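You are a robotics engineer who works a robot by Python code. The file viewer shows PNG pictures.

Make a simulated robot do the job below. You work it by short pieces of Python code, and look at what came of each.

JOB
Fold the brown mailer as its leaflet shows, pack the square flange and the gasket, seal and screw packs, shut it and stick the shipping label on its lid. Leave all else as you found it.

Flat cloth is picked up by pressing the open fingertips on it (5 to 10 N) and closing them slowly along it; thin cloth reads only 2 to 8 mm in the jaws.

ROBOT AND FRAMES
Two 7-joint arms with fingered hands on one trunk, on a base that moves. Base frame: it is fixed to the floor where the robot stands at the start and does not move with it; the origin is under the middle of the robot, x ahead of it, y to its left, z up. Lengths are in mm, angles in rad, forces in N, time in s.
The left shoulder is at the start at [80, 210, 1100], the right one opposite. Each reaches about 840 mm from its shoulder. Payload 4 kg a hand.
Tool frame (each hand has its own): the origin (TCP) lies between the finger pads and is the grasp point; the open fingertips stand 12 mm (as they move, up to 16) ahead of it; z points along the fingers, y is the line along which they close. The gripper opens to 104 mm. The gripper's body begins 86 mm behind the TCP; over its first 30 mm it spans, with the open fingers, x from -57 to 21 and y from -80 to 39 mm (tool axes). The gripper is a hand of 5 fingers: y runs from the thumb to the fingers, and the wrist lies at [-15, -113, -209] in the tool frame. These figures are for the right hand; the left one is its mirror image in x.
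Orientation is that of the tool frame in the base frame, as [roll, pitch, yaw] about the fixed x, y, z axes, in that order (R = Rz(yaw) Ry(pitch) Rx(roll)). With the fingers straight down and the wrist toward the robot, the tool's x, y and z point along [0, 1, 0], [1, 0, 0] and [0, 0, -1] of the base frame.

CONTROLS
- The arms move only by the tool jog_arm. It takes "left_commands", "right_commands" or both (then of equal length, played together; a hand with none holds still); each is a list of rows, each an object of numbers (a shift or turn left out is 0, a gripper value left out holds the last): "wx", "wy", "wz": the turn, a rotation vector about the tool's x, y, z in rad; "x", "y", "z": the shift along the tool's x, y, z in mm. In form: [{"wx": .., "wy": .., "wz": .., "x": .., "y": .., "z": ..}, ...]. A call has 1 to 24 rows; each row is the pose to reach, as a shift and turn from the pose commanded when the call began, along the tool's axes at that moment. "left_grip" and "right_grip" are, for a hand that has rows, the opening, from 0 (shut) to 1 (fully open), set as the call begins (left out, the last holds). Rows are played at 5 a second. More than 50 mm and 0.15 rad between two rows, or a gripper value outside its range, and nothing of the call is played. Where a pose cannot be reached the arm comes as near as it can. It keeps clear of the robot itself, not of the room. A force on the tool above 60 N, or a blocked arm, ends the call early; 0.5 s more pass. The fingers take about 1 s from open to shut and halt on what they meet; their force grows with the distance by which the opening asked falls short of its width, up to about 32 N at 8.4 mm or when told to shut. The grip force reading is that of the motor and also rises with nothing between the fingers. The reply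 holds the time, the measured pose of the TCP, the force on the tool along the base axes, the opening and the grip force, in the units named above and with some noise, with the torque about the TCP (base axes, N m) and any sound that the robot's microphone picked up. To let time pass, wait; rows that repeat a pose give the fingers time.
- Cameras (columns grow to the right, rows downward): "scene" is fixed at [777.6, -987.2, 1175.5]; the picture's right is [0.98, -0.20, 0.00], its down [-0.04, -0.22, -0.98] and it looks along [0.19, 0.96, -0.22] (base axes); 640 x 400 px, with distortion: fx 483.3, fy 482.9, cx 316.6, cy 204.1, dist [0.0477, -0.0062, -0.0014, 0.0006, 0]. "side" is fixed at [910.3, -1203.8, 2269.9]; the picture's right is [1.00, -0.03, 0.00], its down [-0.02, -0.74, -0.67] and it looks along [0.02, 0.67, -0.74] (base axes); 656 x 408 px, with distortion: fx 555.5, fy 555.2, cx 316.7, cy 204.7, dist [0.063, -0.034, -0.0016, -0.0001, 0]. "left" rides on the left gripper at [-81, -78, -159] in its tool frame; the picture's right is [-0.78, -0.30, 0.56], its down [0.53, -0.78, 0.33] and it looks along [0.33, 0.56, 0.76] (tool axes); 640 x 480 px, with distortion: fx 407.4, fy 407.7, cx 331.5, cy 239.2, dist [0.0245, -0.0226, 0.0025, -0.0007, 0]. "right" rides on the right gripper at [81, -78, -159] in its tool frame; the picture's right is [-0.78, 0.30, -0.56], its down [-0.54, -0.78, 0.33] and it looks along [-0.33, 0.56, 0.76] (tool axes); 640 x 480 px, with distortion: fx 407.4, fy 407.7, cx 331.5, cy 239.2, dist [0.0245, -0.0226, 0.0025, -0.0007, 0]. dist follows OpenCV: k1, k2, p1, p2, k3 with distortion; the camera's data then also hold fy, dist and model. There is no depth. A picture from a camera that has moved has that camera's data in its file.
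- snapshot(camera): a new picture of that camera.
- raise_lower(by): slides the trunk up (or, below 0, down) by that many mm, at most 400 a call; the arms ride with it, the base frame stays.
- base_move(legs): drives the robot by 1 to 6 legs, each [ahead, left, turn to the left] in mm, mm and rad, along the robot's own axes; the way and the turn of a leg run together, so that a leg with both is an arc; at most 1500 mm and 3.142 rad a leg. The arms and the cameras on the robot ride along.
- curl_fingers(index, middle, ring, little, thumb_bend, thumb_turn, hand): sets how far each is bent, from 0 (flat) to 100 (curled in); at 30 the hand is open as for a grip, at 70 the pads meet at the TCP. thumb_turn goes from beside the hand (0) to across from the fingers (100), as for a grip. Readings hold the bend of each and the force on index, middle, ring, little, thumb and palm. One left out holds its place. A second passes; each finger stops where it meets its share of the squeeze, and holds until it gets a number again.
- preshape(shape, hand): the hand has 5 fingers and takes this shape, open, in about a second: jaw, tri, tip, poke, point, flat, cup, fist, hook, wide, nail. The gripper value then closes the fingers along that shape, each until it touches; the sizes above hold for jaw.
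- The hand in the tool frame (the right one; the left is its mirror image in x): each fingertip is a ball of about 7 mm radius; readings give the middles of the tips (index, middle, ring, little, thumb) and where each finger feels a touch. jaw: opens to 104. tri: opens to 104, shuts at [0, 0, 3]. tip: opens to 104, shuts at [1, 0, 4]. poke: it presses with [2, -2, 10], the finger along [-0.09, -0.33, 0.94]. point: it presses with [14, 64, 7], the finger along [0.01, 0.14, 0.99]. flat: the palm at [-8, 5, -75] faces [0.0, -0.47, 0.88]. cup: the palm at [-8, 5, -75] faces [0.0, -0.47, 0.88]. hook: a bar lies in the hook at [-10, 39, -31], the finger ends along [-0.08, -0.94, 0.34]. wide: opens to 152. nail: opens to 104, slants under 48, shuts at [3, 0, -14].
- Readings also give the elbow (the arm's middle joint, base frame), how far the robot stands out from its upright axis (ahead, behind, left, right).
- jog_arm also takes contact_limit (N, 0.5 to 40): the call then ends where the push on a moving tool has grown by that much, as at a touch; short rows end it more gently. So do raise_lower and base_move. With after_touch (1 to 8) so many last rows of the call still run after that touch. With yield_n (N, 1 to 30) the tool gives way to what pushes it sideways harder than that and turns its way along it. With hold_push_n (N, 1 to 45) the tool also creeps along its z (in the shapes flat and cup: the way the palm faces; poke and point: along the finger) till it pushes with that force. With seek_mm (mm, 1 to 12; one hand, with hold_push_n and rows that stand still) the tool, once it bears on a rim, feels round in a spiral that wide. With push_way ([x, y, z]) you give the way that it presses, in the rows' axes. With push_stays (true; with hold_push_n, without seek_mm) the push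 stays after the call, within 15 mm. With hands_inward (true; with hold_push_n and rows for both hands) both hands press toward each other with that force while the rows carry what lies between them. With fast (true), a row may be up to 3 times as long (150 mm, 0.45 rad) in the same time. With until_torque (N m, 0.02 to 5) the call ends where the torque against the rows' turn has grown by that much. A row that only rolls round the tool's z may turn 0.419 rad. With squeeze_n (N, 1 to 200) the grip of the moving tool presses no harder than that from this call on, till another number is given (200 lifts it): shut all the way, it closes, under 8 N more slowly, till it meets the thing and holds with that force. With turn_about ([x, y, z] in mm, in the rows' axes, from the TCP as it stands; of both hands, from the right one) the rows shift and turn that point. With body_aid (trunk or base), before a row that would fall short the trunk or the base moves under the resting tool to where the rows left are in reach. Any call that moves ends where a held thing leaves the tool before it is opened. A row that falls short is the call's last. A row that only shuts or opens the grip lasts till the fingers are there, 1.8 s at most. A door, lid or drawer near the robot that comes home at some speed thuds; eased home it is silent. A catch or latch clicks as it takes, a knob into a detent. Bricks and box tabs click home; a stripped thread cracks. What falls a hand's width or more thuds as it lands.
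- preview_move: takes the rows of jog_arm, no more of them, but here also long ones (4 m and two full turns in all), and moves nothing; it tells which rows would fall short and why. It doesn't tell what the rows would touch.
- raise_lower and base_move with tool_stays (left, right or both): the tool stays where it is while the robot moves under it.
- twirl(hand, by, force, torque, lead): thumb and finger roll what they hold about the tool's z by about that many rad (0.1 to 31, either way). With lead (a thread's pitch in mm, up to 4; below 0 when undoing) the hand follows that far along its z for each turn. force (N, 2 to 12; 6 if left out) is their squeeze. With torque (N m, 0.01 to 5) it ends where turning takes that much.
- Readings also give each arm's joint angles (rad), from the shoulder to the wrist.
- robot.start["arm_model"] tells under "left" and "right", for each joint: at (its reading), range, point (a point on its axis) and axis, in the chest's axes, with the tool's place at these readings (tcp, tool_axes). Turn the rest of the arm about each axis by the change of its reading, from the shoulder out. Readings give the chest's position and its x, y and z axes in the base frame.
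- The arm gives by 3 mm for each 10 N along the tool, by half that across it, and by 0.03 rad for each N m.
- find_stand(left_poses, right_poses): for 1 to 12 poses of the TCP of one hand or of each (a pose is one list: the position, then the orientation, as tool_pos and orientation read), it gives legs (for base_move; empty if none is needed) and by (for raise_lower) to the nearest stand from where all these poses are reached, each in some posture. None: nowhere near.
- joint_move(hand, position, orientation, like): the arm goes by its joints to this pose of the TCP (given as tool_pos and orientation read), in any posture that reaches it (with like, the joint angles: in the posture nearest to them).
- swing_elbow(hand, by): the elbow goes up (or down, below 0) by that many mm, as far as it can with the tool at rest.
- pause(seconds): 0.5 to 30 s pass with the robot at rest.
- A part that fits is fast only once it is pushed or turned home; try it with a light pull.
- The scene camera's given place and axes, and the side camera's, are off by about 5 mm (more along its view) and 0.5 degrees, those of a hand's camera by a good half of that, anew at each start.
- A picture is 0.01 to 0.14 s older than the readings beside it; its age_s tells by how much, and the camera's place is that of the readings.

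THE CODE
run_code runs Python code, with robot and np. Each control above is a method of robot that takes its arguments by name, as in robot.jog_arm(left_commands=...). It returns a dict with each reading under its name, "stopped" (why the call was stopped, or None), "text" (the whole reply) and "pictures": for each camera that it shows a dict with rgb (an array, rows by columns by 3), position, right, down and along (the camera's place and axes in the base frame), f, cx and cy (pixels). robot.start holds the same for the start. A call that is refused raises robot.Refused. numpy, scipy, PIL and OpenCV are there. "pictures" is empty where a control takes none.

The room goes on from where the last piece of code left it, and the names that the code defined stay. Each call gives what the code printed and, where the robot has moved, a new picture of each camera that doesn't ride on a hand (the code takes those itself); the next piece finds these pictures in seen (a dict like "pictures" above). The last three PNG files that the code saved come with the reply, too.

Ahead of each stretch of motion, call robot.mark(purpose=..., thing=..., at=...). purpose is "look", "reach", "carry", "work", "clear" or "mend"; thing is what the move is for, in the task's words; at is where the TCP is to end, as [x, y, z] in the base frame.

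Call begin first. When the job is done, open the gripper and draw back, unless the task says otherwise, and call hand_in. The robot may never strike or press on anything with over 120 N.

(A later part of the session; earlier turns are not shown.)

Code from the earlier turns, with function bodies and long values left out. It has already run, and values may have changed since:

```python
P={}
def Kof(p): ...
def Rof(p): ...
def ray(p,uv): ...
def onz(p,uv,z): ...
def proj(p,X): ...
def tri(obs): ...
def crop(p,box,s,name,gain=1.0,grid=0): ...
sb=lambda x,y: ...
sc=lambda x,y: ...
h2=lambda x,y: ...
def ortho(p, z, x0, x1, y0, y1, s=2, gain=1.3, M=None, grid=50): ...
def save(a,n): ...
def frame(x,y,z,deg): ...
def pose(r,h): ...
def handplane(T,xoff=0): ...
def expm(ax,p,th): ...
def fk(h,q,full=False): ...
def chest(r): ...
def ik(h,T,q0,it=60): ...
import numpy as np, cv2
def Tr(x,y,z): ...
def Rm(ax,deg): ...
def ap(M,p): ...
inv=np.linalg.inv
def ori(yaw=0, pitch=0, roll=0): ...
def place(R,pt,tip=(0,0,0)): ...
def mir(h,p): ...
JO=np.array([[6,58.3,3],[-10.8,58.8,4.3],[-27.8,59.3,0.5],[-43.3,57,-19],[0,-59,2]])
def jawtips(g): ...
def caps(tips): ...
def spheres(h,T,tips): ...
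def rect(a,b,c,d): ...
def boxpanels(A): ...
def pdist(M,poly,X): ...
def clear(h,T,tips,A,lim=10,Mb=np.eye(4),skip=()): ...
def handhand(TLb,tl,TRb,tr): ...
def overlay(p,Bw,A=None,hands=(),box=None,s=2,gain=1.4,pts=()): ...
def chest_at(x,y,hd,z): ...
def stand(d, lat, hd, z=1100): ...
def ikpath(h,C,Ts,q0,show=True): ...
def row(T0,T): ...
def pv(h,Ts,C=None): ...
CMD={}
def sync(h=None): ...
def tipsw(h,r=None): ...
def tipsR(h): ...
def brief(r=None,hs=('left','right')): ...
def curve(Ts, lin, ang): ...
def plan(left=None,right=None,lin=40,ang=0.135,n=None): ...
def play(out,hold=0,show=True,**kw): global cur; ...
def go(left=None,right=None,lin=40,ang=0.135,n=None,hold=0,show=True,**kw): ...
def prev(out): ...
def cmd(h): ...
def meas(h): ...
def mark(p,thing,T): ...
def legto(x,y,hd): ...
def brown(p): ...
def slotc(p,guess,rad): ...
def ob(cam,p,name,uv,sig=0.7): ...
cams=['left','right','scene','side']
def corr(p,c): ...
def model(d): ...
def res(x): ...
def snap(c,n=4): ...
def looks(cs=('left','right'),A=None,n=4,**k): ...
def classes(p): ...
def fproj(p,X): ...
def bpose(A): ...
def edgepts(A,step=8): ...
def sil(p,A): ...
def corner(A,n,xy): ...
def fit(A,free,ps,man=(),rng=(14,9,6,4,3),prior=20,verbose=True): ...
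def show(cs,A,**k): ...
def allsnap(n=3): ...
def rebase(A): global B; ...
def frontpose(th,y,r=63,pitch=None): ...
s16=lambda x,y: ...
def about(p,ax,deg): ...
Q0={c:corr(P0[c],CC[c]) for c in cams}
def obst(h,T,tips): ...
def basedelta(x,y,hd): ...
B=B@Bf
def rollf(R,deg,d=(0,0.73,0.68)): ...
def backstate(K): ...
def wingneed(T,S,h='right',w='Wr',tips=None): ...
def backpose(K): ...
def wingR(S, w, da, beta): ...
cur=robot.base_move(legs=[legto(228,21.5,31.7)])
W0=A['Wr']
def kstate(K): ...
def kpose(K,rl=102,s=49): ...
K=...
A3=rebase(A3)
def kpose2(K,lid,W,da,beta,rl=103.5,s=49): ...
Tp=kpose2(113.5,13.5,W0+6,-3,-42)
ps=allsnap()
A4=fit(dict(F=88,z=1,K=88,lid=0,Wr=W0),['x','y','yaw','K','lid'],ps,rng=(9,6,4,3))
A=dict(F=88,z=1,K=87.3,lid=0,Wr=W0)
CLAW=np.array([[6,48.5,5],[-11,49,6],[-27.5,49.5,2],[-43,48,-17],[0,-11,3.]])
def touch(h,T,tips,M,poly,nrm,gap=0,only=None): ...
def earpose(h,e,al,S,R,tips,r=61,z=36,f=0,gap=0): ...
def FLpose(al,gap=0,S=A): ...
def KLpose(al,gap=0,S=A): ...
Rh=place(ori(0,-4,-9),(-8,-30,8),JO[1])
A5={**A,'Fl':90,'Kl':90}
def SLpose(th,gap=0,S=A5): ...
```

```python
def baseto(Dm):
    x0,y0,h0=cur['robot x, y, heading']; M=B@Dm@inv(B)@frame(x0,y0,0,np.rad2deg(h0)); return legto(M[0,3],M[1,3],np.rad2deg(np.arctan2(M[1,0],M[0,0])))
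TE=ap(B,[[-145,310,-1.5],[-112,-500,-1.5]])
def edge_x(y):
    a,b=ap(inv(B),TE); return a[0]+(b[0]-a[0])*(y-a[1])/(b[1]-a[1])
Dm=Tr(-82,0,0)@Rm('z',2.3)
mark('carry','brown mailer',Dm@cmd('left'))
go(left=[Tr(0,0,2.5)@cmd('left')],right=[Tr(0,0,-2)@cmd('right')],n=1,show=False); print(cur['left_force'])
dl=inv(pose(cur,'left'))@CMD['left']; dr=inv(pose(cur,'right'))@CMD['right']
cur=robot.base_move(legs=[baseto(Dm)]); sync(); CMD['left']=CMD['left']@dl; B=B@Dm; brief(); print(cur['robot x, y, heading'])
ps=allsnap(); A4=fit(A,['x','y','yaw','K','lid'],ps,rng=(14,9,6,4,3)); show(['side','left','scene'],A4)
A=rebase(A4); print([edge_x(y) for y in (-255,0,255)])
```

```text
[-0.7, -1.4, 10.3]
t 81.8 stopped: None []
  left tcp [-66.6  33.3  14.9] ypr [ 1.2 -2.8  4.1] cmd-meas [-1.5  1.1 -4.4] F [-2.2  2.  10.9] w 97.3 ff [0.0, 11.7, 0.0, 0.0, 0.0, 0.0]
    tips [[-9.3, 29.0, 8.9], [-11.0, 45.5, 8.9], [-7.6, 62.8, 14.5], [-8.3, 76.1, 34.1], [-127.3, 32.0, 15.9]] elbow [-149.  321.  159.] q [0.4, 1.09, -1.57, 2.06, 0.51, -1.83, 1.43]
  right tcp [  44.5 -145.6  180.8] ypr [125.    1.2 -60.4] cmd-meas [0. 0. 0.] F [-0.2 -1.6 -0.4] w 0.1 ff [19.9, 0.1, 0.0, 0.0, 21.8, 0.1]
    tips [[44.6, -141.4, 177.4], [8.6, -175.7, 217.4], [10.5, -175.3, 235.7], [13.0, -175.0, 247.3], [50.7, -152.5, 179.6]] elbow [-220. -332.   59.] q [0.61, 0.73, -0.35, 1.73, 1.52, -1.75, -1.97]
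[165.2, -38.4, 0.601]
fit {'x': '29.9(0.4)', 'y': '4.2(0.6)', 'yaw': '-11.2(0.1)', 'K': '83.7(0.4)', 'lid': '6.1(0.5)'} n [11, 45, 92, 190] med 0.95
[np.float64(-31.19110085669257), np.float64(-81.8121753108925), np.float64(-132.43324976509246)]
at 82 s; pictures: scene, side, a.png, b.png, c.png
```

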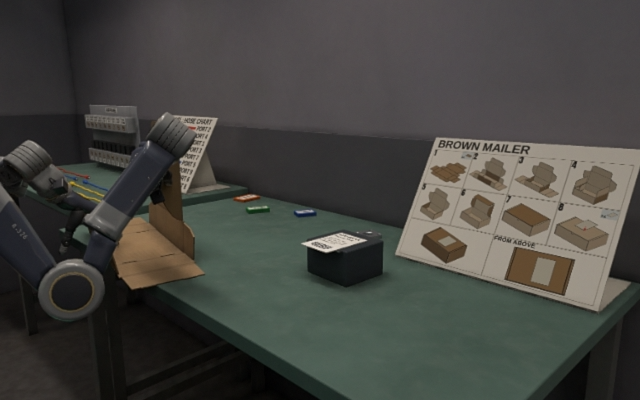

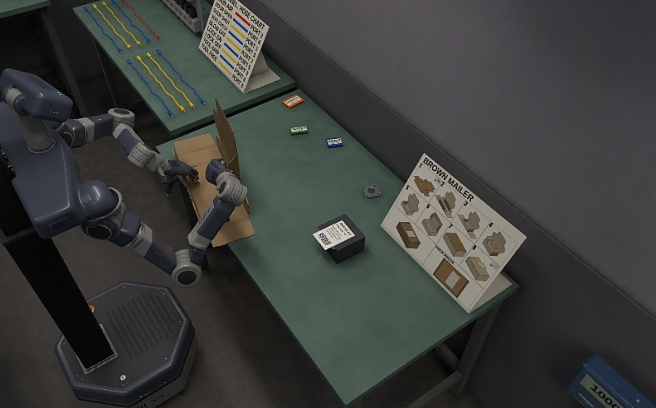

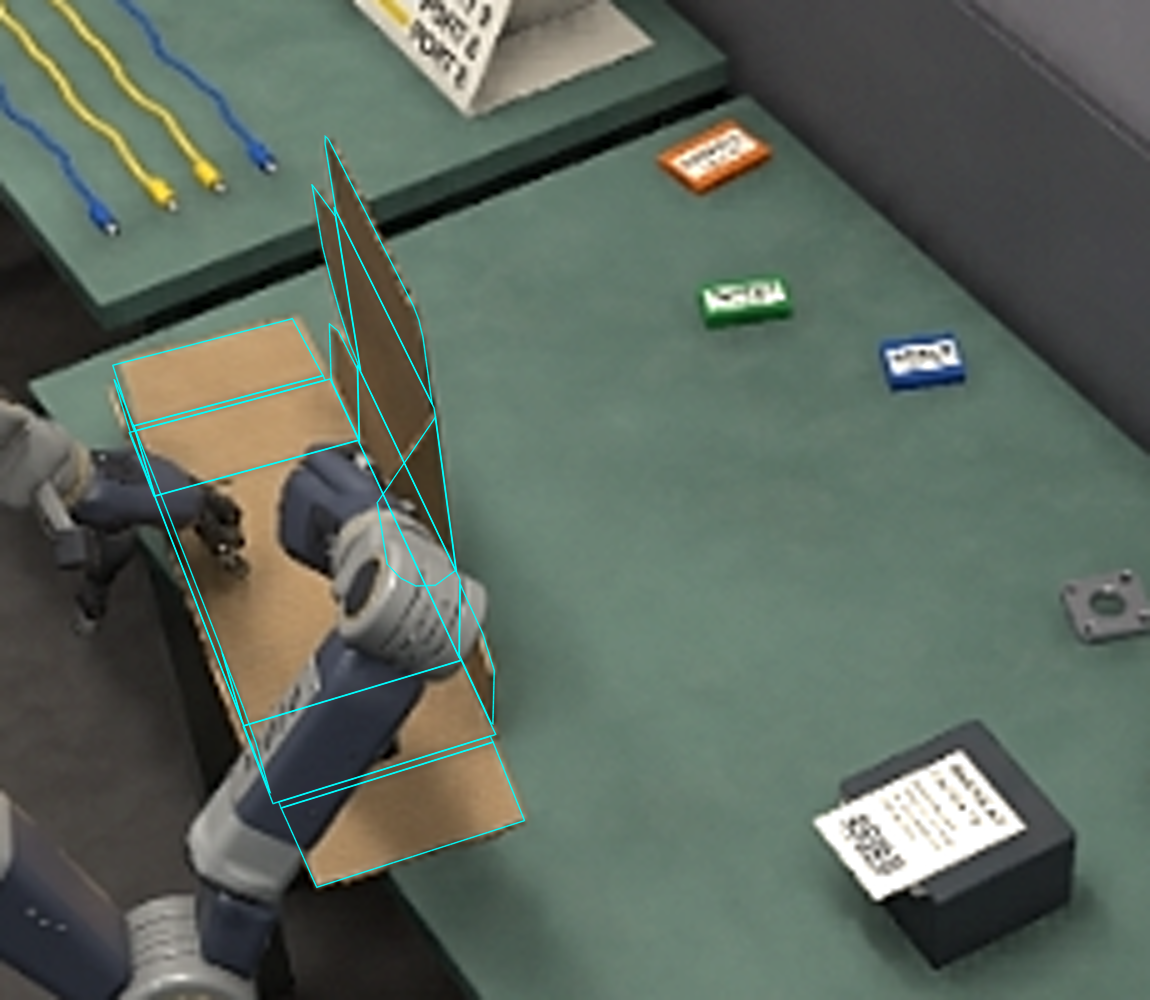

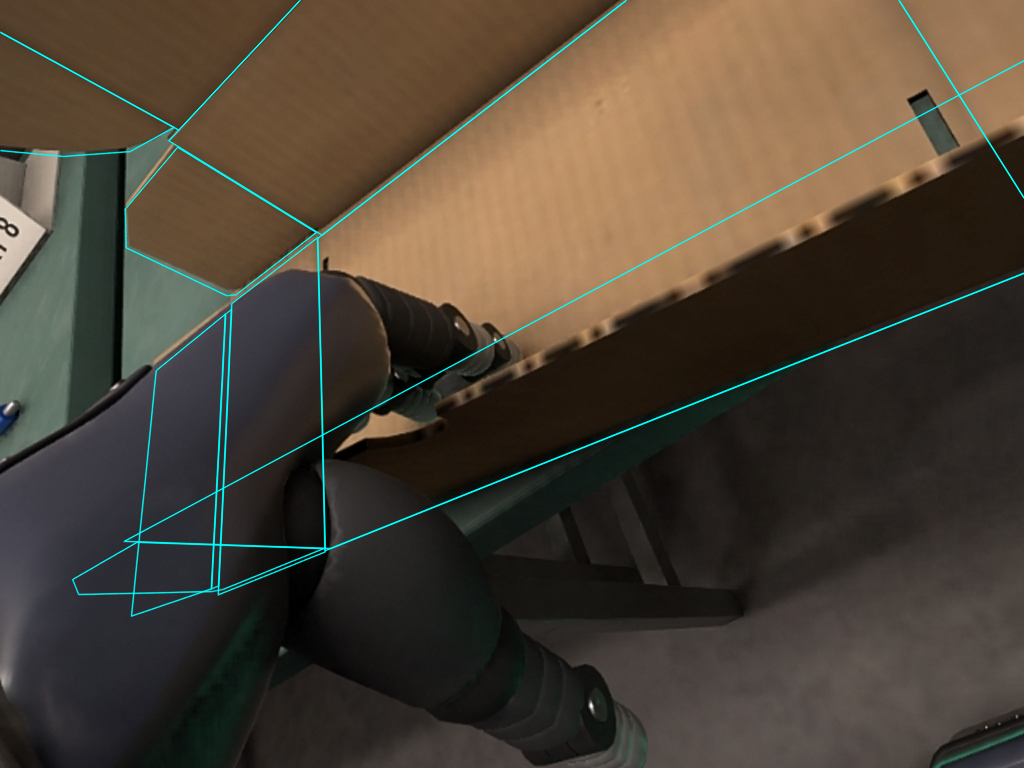

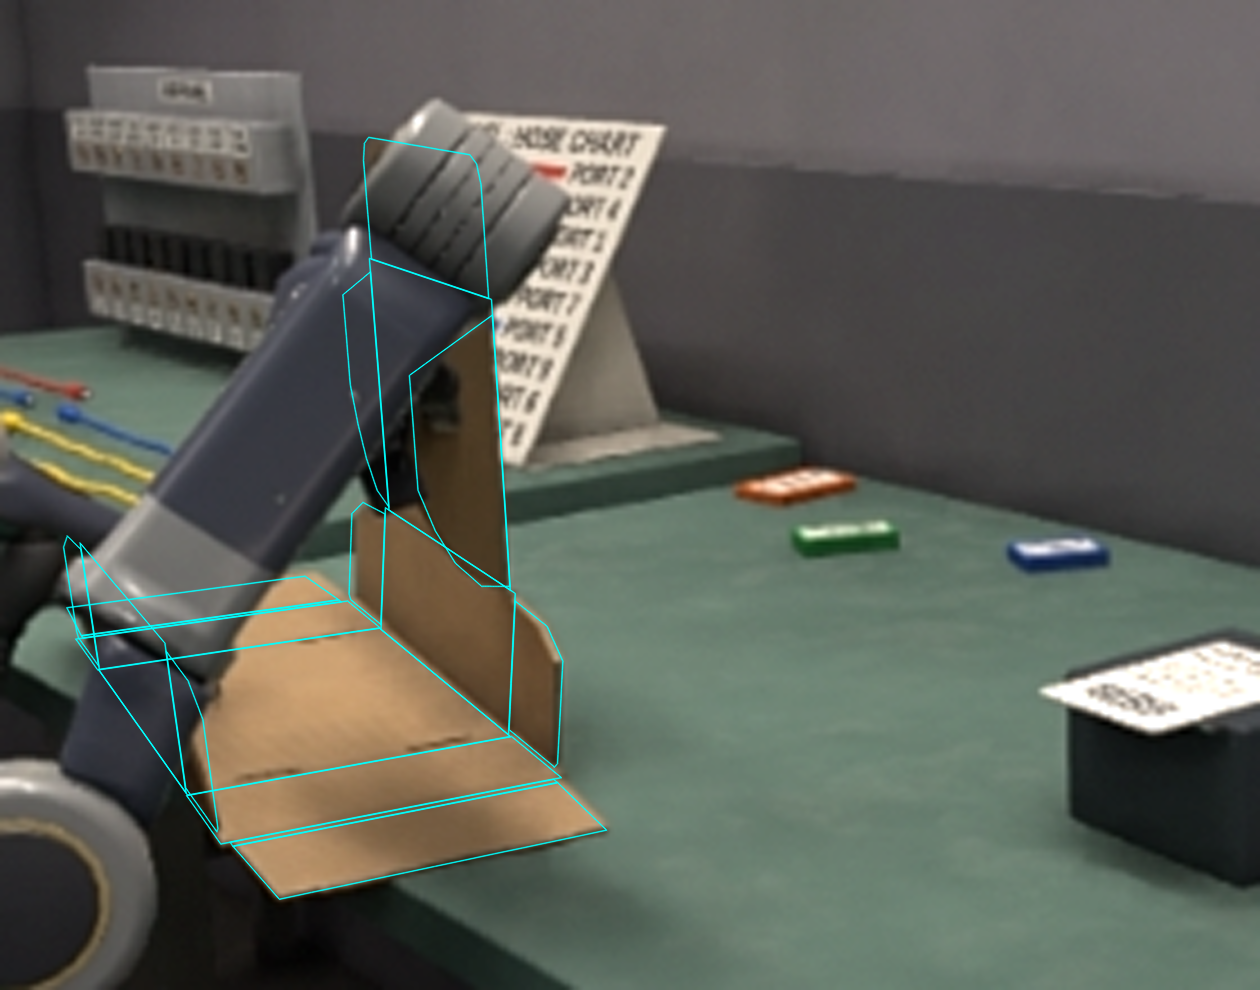

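```python
A4=fit(dict(A,F=80),['F'],[],man=[(P['left'],'F',(77,10),s16(438,408))],rng=(1,))
print(clear('left',meas('left'),tipsR('left'),A4,15)); brief()
Bt=B@inv(Tr(29.9,4.2,0)@Rm('z',-11.2)); Mt=inv(B)@Bt
for dx in (0,-20,-35,-45,-55):
    print(dx,clear('left',Tr(dx,30,14)@inv(Mt)@meas('left'),tipsR('left'),dict(F=88,K=88),15))
```

```text
fit {'F': '82.7(0.1)'} n [] med 0.2
[('base', 'middle3', 1.7), ('F', 'little1', 3.9), ('table', 'middle3', 3.7)]
t 81.8 stopped: None []
  left tcp [-100.3    9.8   14.9] ypr [12.4 -2.8  4.1] cmd-meas [-1.7  0.8 -4.4] F [-2.5  1.5 10.9] w 97.3 ff [0.0, 11.7, 0.0, 0.0, 0.0, 0.0]
    tips [[-43.3, 16.7, 8.9], [-48.2, 32.6, 8.9], [-48.2, 50.2, 14.5], [-51.5, 63.1, 34.1], [-159.6, -3.3, 15.9]] elbow [-237.  276.  159.] q [0.4, 1.09, -1.57, 2.06, 0.51, -1.83, 1.43]
  right tcp [  43.4 -144.1  180.8] ypr [136.2   1.2 -60.4] cmd-meas [0. 0. 0.] F [ 0.1 -1.7 -0.4] w 0.1 ff [19.9, 0.1, 0.0, 0.0, 21.8, 0.1]
    tips [[42.6, -140.0, 177.4], [14.0, -180.6, 217.4], [15.9, -179.9, 235.7], [18.2, -179.0, 247.3], [50.8, -149.7, 179.6]] elbow [-180. -378.   59.] q [0.61, 0.73, -0.35, 1.73, 1.52, -1.75, -1.97]
0 [('F', 'thumb1', 9.4)]
-20 []
-35 [('F', 'index1', 10.5)]
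-45 [('F', 'index1', 1.1)]
-55 [('F', 'index1', -8.2), ('Fl', 'little2', 11.1)]
at 82 s; pictures: none, as the robot has not moved
```

```python
B=Bt.copy(); L0=meas('left')
mark('mend','brown mailer',Tr(-47,25,14)@L0)
go(left=[Tr(0,3,14)@L0,Tr(-20,22,14)@L0,Tr(-47,25,14)@L0],lin=14,hold=1)
ps=allsnap(); A4=fit(dict(F=88,z=1,K=87,lid=0,Wr=W0),['x','y','yaw','K','lid'],ps,rng=(20,14,9,6,4,3)); show(['side','left','right'],A4)
```

```text
t 83.6 stopped: None []
  left tcp [-110.8   57.9   33.3] ypr [ 1.2 -1.4  4.2] cmd-meas [-2.7  0.4 -4.4] F [1.2 0.  0.1] w 103.0 ff [0.0, 0.1, 0.1, 1.0, 0.1, 0.0]
    tips [[-53.4, 53.7, 28.7], [-52.1, 70.7, 28.6], [-51.8, 87.3, 34.4], [-54.1, 100.2, 54.3], [-169.4, 57.2, 32.0]] elbow [-140.  340.  187.] q [0.44, 1.19, -1.66, 2.26, 0.59, -1.9, 1.61]
  right tcp [  44.6 -143.8  181.4] ypr [125.2   1.3 -60.4] cmd-meas [-0.1 -1.8 -0.6] F [-0.2 -0.6  0.9] w 0.1 ff [19.5, 0.0, 0.0, 0.1, 19.0, 0.0]
    tips [[46.2, -141.2, 177.4], [8.8, -174.0, 218.0], [10.8, -173.6, 236.3], [13.3, -173.3, 247.9], [51.0, -149.6, 178.4]] elbow [-221. -332.   59.] q [0.61, 0.73, -0.35, 1.73, 1.52, -1.75, -1.97]
  note: ["left joints allow a turn about the tool's z of: [4.538, -1.222]"]
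fit {'x': '19.6(0.2)', 'y': '10.7(0.5)', 'yaw': '-8.9(0.1)', 'K': '84.5(0.3)', 'lid': '4.1(0.4)'} n [58, 85, 109, 156] med 0.67
at 84 s; pictures: scene, side, a.png, b.png, c.png
```

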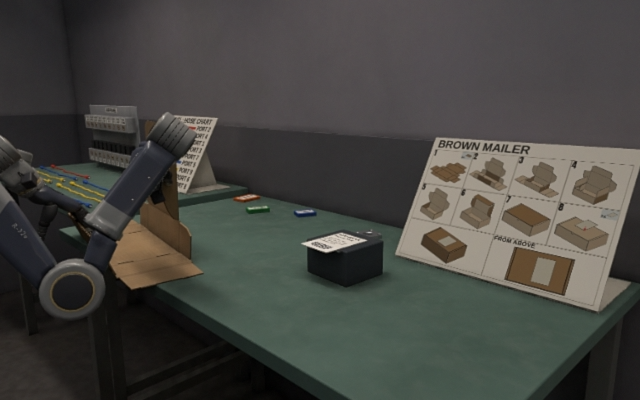

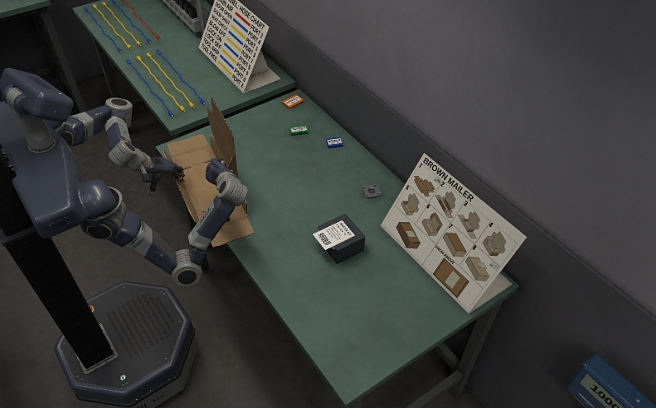

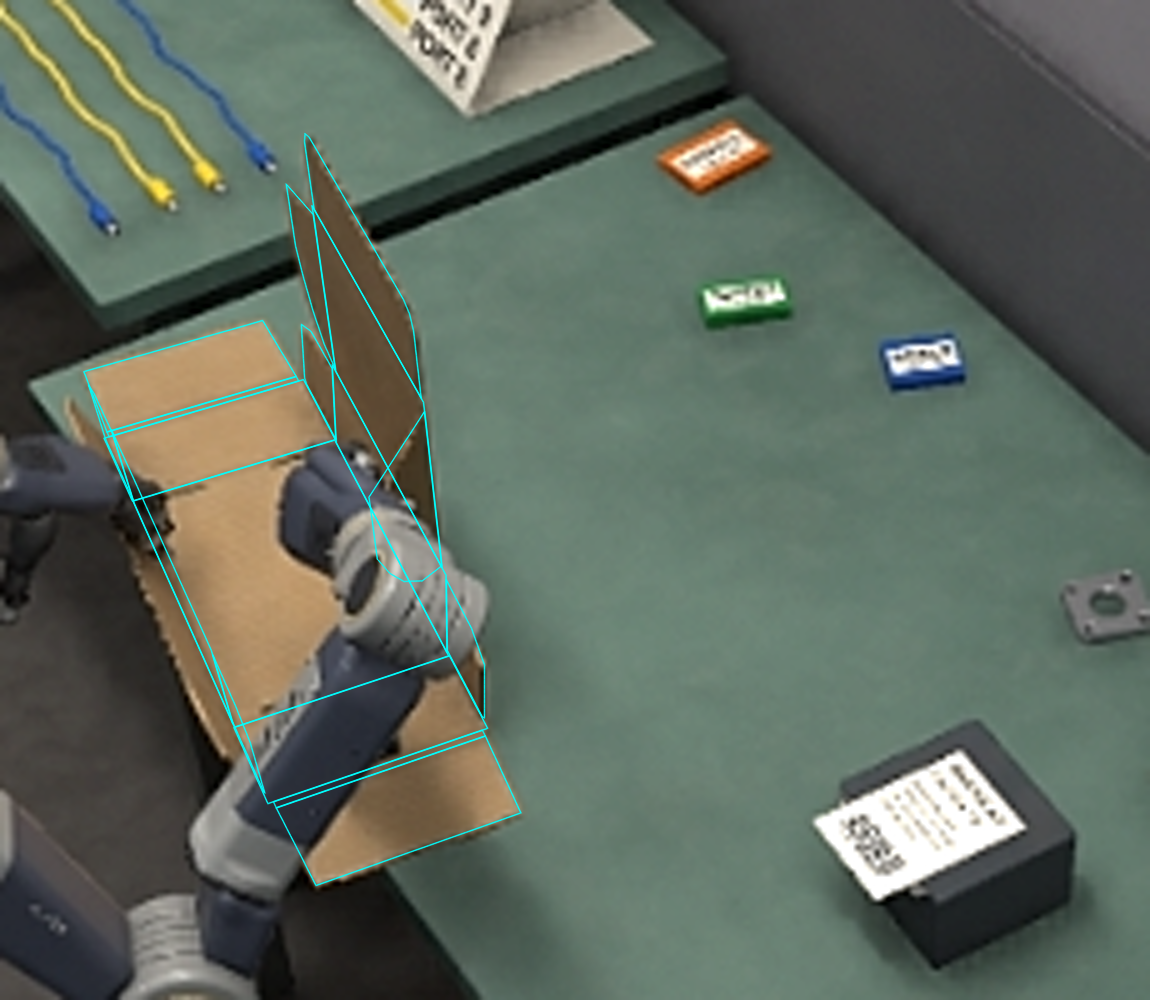

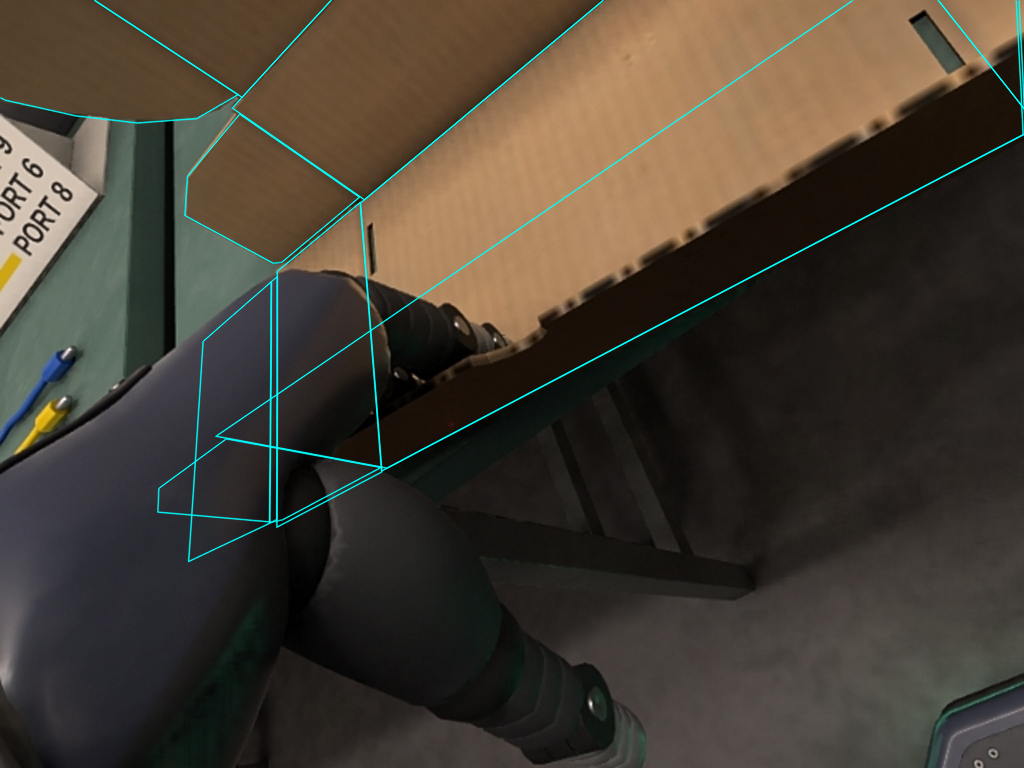

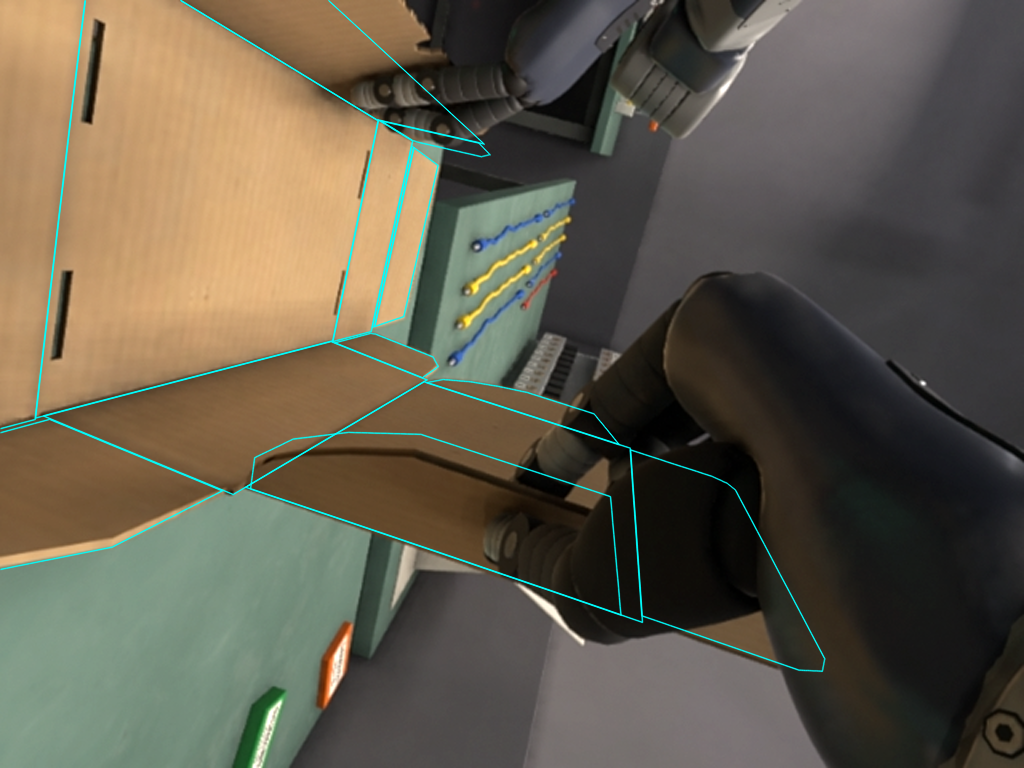

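```python
A4=fit(dict(A4,F=60),['F'],[],man=[(P['left'],'F',(77,10),s16(541,322))],rng=(1,))
A=rebase(A4)
Lq=place(ori(0,8,-22),(-88,80,50))
out=plan(left=[Tr(22,5,8)@meas('left'),Lq],right=[cmd('right')],lin=14)
for a in out['left']: print(clear('left',a,JO,dict(A,F=85),8),clear('left',a,JO,dict(A,F=60),3))
mark('mend','brown mailer',Lq)
play(out,right_grip=0.5,show=False)
go(right=[cmd('right')@Tr(0,0,-50)],lin=25)
ps=allsnap(); A4=fit(dict(A,F=75),['x','y','yaw','K','lid'],ps,rng=(9,6,4,3)); show(['side','left','right'],A4)
```

```text
fit {'F': '69.6(0.2)'} n [] med 0.48
[('F', 'index1', -7.8)] []
[('F', 'index1', 3.1)] []
[] []
[] []
[] []
[] []
[] []
t 87.0 stopped: None []
  left tcp [-87.8  78.7  54.2] ypr [ -0.4   9.5 -21.5] cmd-meas [-0.2  1.3 -4.2] F [-0.2  0.3  0.4] w 103.0 ff [0.0, 0.0, 0.0, 0.1, 0.1, 0.0]
    tips [[-31.2, 72.0, 63.2], [-28.2, 87.3, 56.2], [-27.2, 104.7, 54.4], [-33.8, 123.3, 63.5], [-145.1, 78.5, 41.8]] elbow [-417.  407.  216.] q [1.29, 1.28, -1.84, 2.28, 0.68, -0.8, 1.15]
  right tcp [  16.9 -179.6  206.2] ypr [134.1   1.3 -60.2] cmd-meas [ 1.  -1.4 -0.7] F [-0.5 -0.3 -0.4] w 52.5 ff [0.0, 0.1, 0.0, 0.1, 0.1, 0.1]
    tips [[-3.6, -153.4, 204.9], [-6.8, -209.0, 238.3], [-4.0, -210.6, 255.5], [-2.8, -211.0, 267.9], [42.9, -202.0, 203.8]] elbow [-191. -399.   68.] q [0.73, 0.76, -0.35, 1.83, 1.65, -1.81, -1.86]
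  note: ["right joints allow a turn about the tool's z of: [3.316, -2.269]"]
fit {'x': '0.3(0.3)', 'y': '-1.5(0.4)', 'yaw': '-0.1(0.1)', 'K': '72.3(0.4)', 'lid': '4.8(1.0)'} n [54, 63, 100, 124] med 0.75
at 87 s; pictures: scene, side, a.png, b.png, c.png
```

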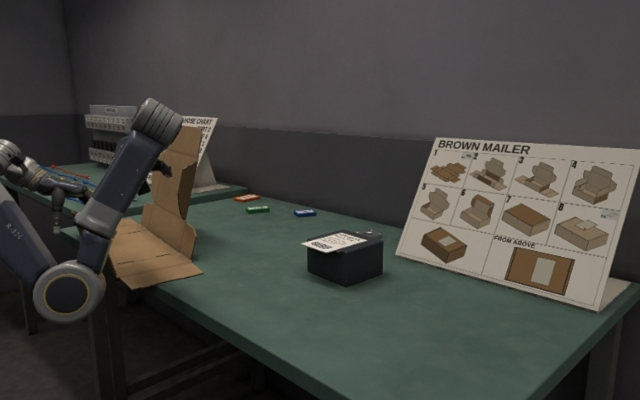

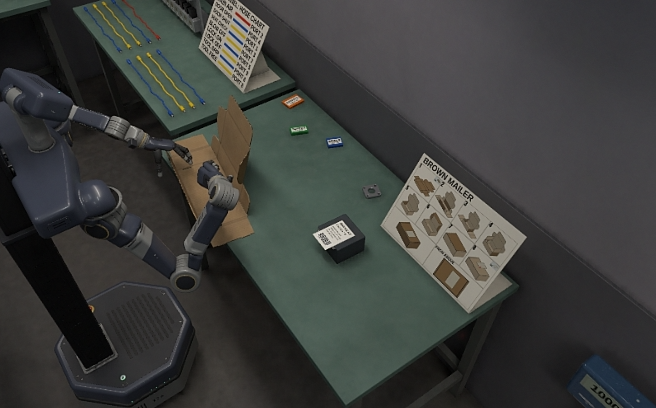

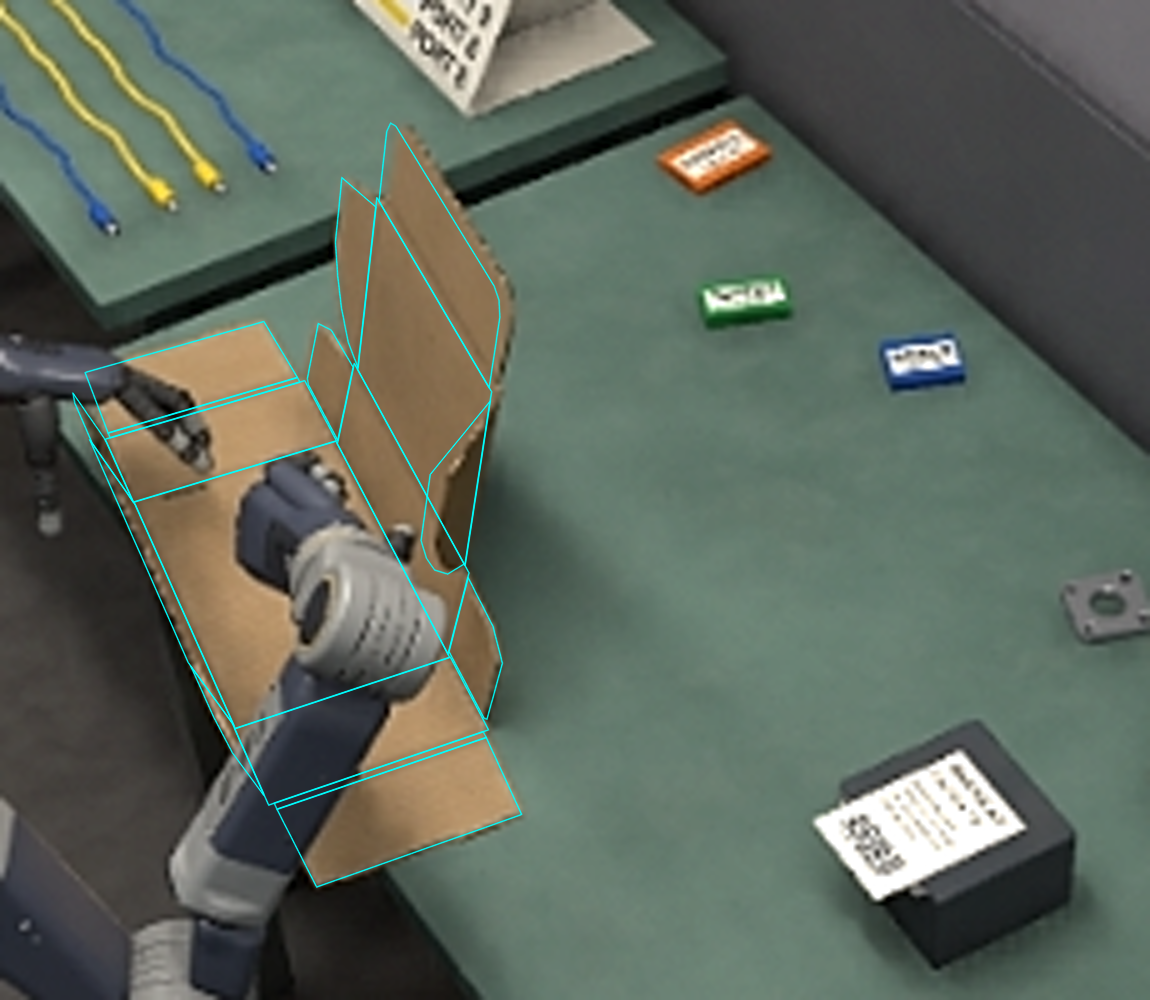

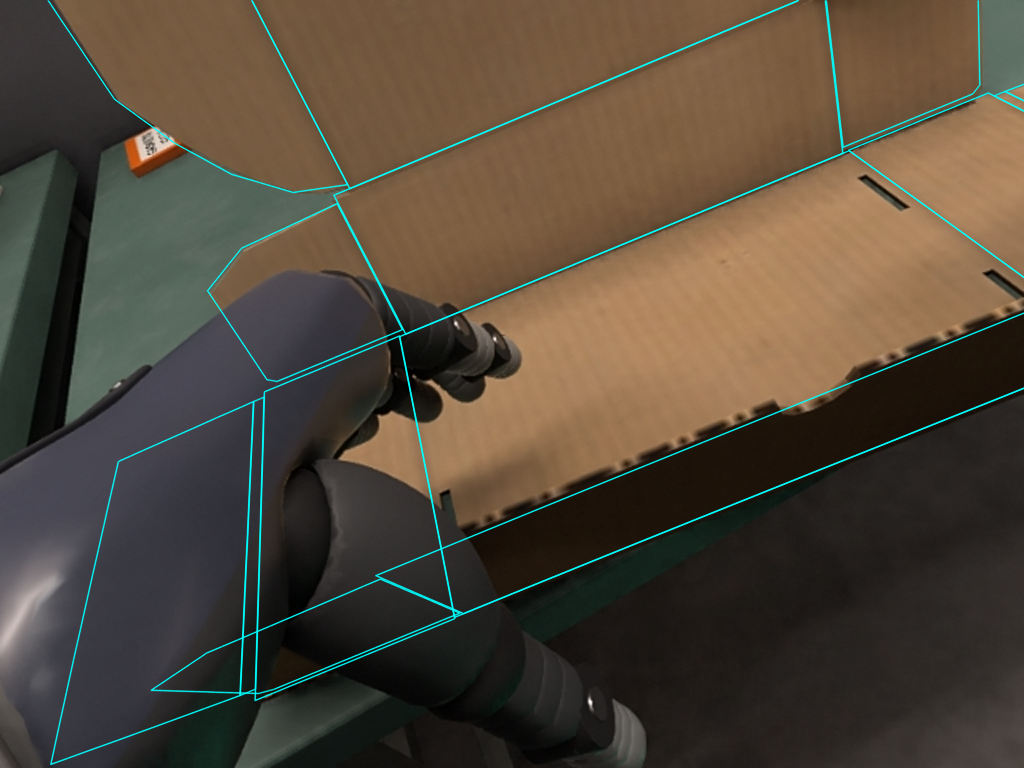

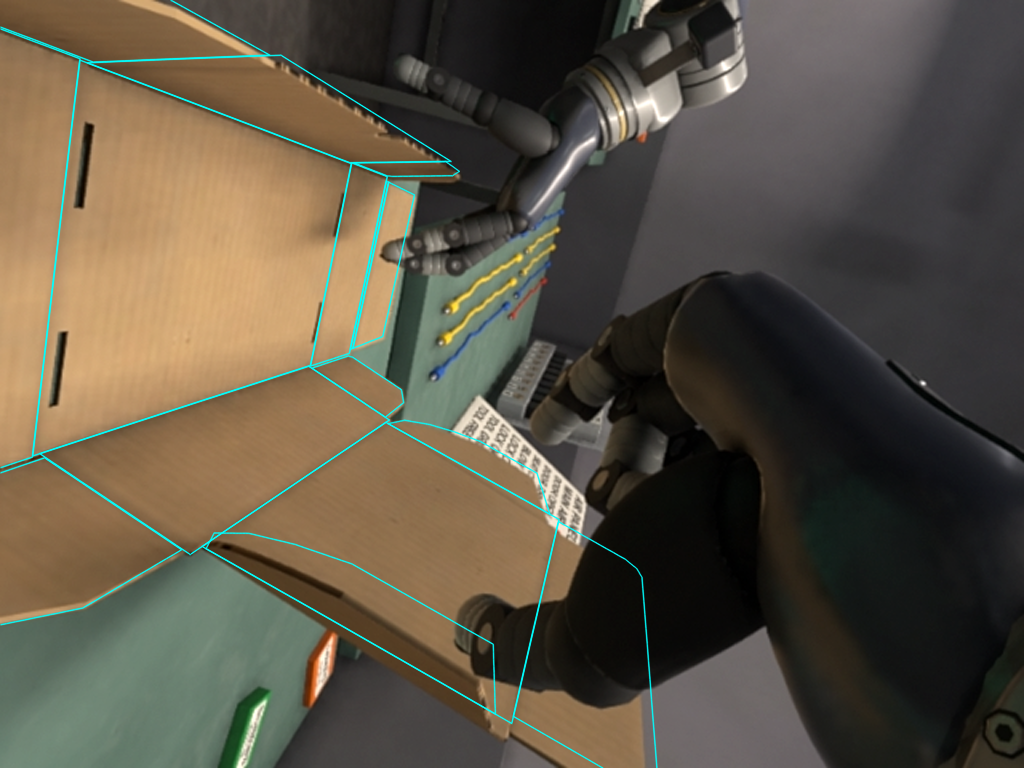

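```python
A4=fit(dict(A4,F=78,lid=0,Wr=40),['F','K','lid','Wr'],[],man=[(P['left'],'F',(77,10),s16(853,367)),(P['left'],'F',(77,-10),s16(773,402)),(P['right'],'F',(77,122.5),s16(277,57)),(P['right'],'Kr',(59,-75),s16(84,607)),(P['left'],'Kl',(59,75),s16(207,291)),(P['right'],'lid',(154,-114.5),s16(505,735)),(P['left'],'Wl',(68,69),s16(112,98)),(P['right'],'Wr',(125,-69),s16(480,685))],rng=(1,))
Pa=dict(P)
cur=robot.pause(seconds=6); ps=allsnap()
for c in cams: print(c,np.abs(P[c]['f32']-Pa[c]['f32']).mean(),(np.abs(P[c]['f32']-Pa[c]['f32']).max(-1)>25).sum())
show(['scene','left','right'],A4)
```

```text
fit {'F': '77.1(0.3)', 'K': '79.7(0.8)', 'lid': '-8.4(1.2)', 'Wr': '44.7(0.6)'} n [] med 3.19
left 1.1724085 109
right 2.101314 16
scene 0.56066144 3
side 0.54155916 25
at 93 s; pictures: scene, side, a.png, b.png, c.png
```

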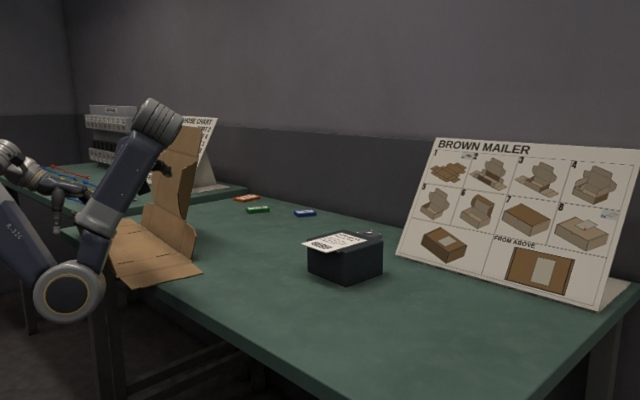

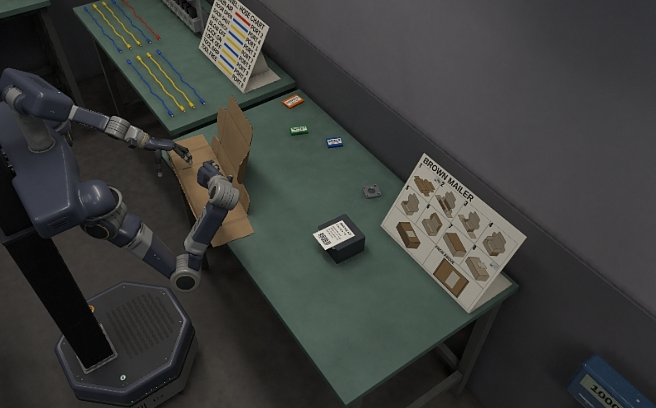

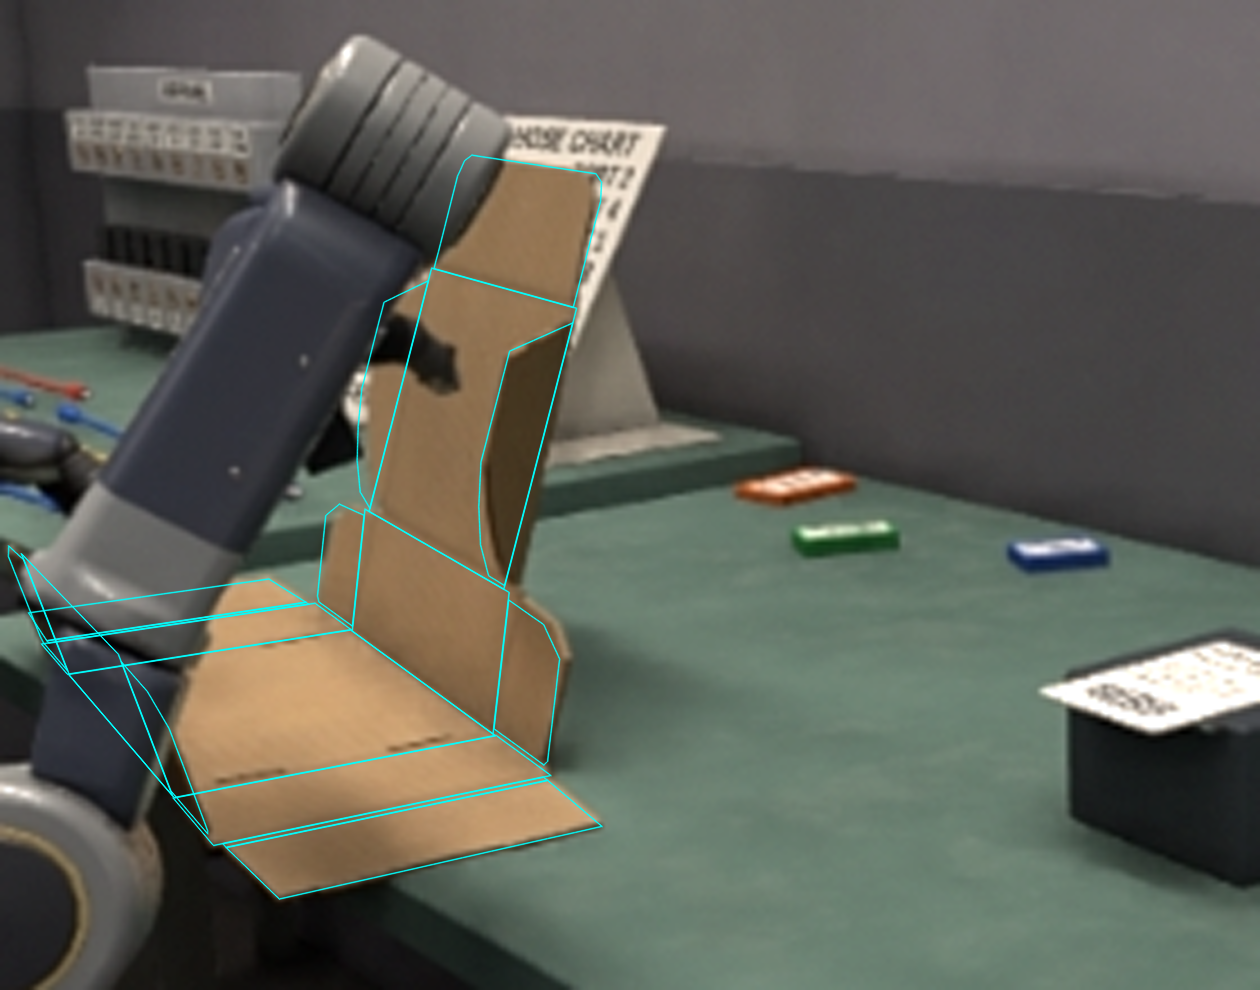

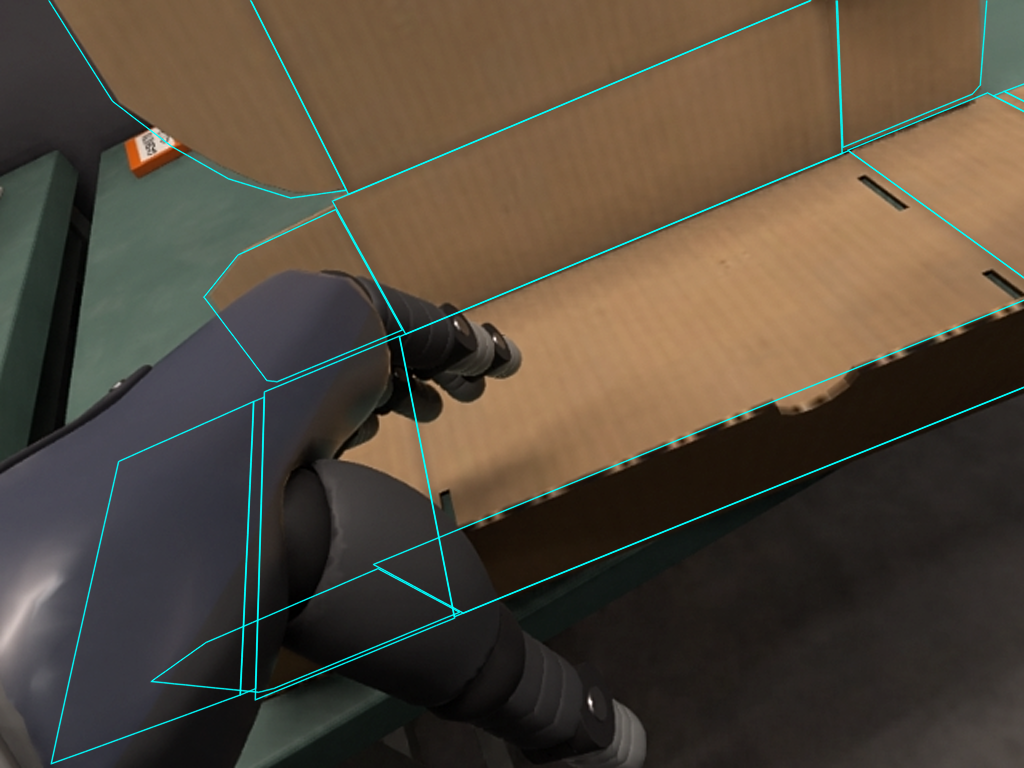

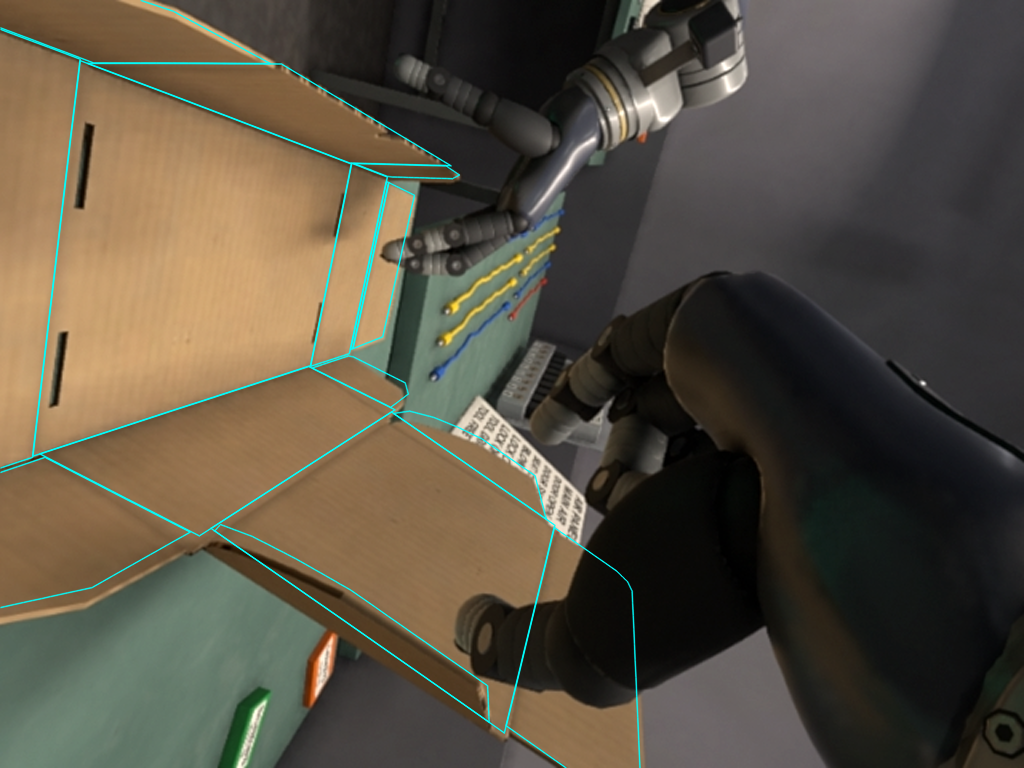

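```python
A=dict(F=77,z=1,K=72.5,lid=0,Wr=45); A=fit(A,['x','y','yaw','K'],ps,rng=(6,4,3))
A=fit(A,['Wr','lid'],[],man=[(P['right'],'lid',(154,-114.5),s16(505,735)),(P['right'],'Wr',(125,-69),s16(480,683)),(P['right'],'Wr',(68,-69),s16(342,594)),(P['scene'],'Wr',(125,-69),np.array([70+512/4.5-.5,90+351/4.5-.5]))],rng=(1,))
A=rebase(A); W0=A['Wr']
def kp(K,lid,W,da,beta,rl=102,s=49):
    S=dict(F=88,z=1,K=K,lid=lid,Wr=W); return place(wingR(S,'Wr',da,beta),corner(S,'Wr',(rl,-s)),(0,-2,3))
Lh=place(ori(0,-2,3),(-14,48,8),mir('left',JO[1]))
Rg=kp(A['K'],A['lid'],W0,4,-22); Rk=kp(117,13,W0+7,-3,-44)
TIPO=tipsR('right')
print(clear('left',Lh,JO,A,10),clear('left',Lh,JO,dict(K=117,lid=16,F=77),30,skip=('base','F')),handhand(Lh,JO,Rk,jawtips(0)),edge_x(48))
out=plan(left=[Tr(0,0,22)@Lh,Lh,Tr(0,0,-7)@Lh],right=[Rg@Tr(0,0,-42),Rg],lin=18)
for a,b in zip(out['left'],out['right']): print(clear('left',a,JO,A,5),clear('right',b,TIPO,A,10))
prev(out); prev(plan(right=[Rg,kp(95,10,W0+5,0,-33),Rk]))
```

```text
fit {'x': '0.1(0.2)', 'y': '-2.8(0.3)', 'yaw': '0.1(0.1)', 'K': '73.9(0.1)'} n [58, 74, 101, 203] med 0.7
fit {'Wr': '46.1(0.2)', 'lid': '0.4(0.1)'} n [] med 0.28
[('base', 'middle3', 0.8), ('F', 'thumb1', -3.0), ('table', 'middle3', 2.8)] [('lid', 'palm', 23.0), ('tuck', 'wrist', 15.9), ('table', 'middle3', 2.8)] (49.2, 'cam', 'little1') -77.95368814565379
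[] []
[] []
[] []
[] []
[('F', 'thumb1', 0.1)] []
[('base', 'middle3', -6.2), ('F', 'thumb1', -5.3), ('table', 'middle3', -4.2)] []
preview (6 rows): ['every row is in reach']
preview (9 rows): ['every row is in reach']
at 93 s; pictures: scene, side
```

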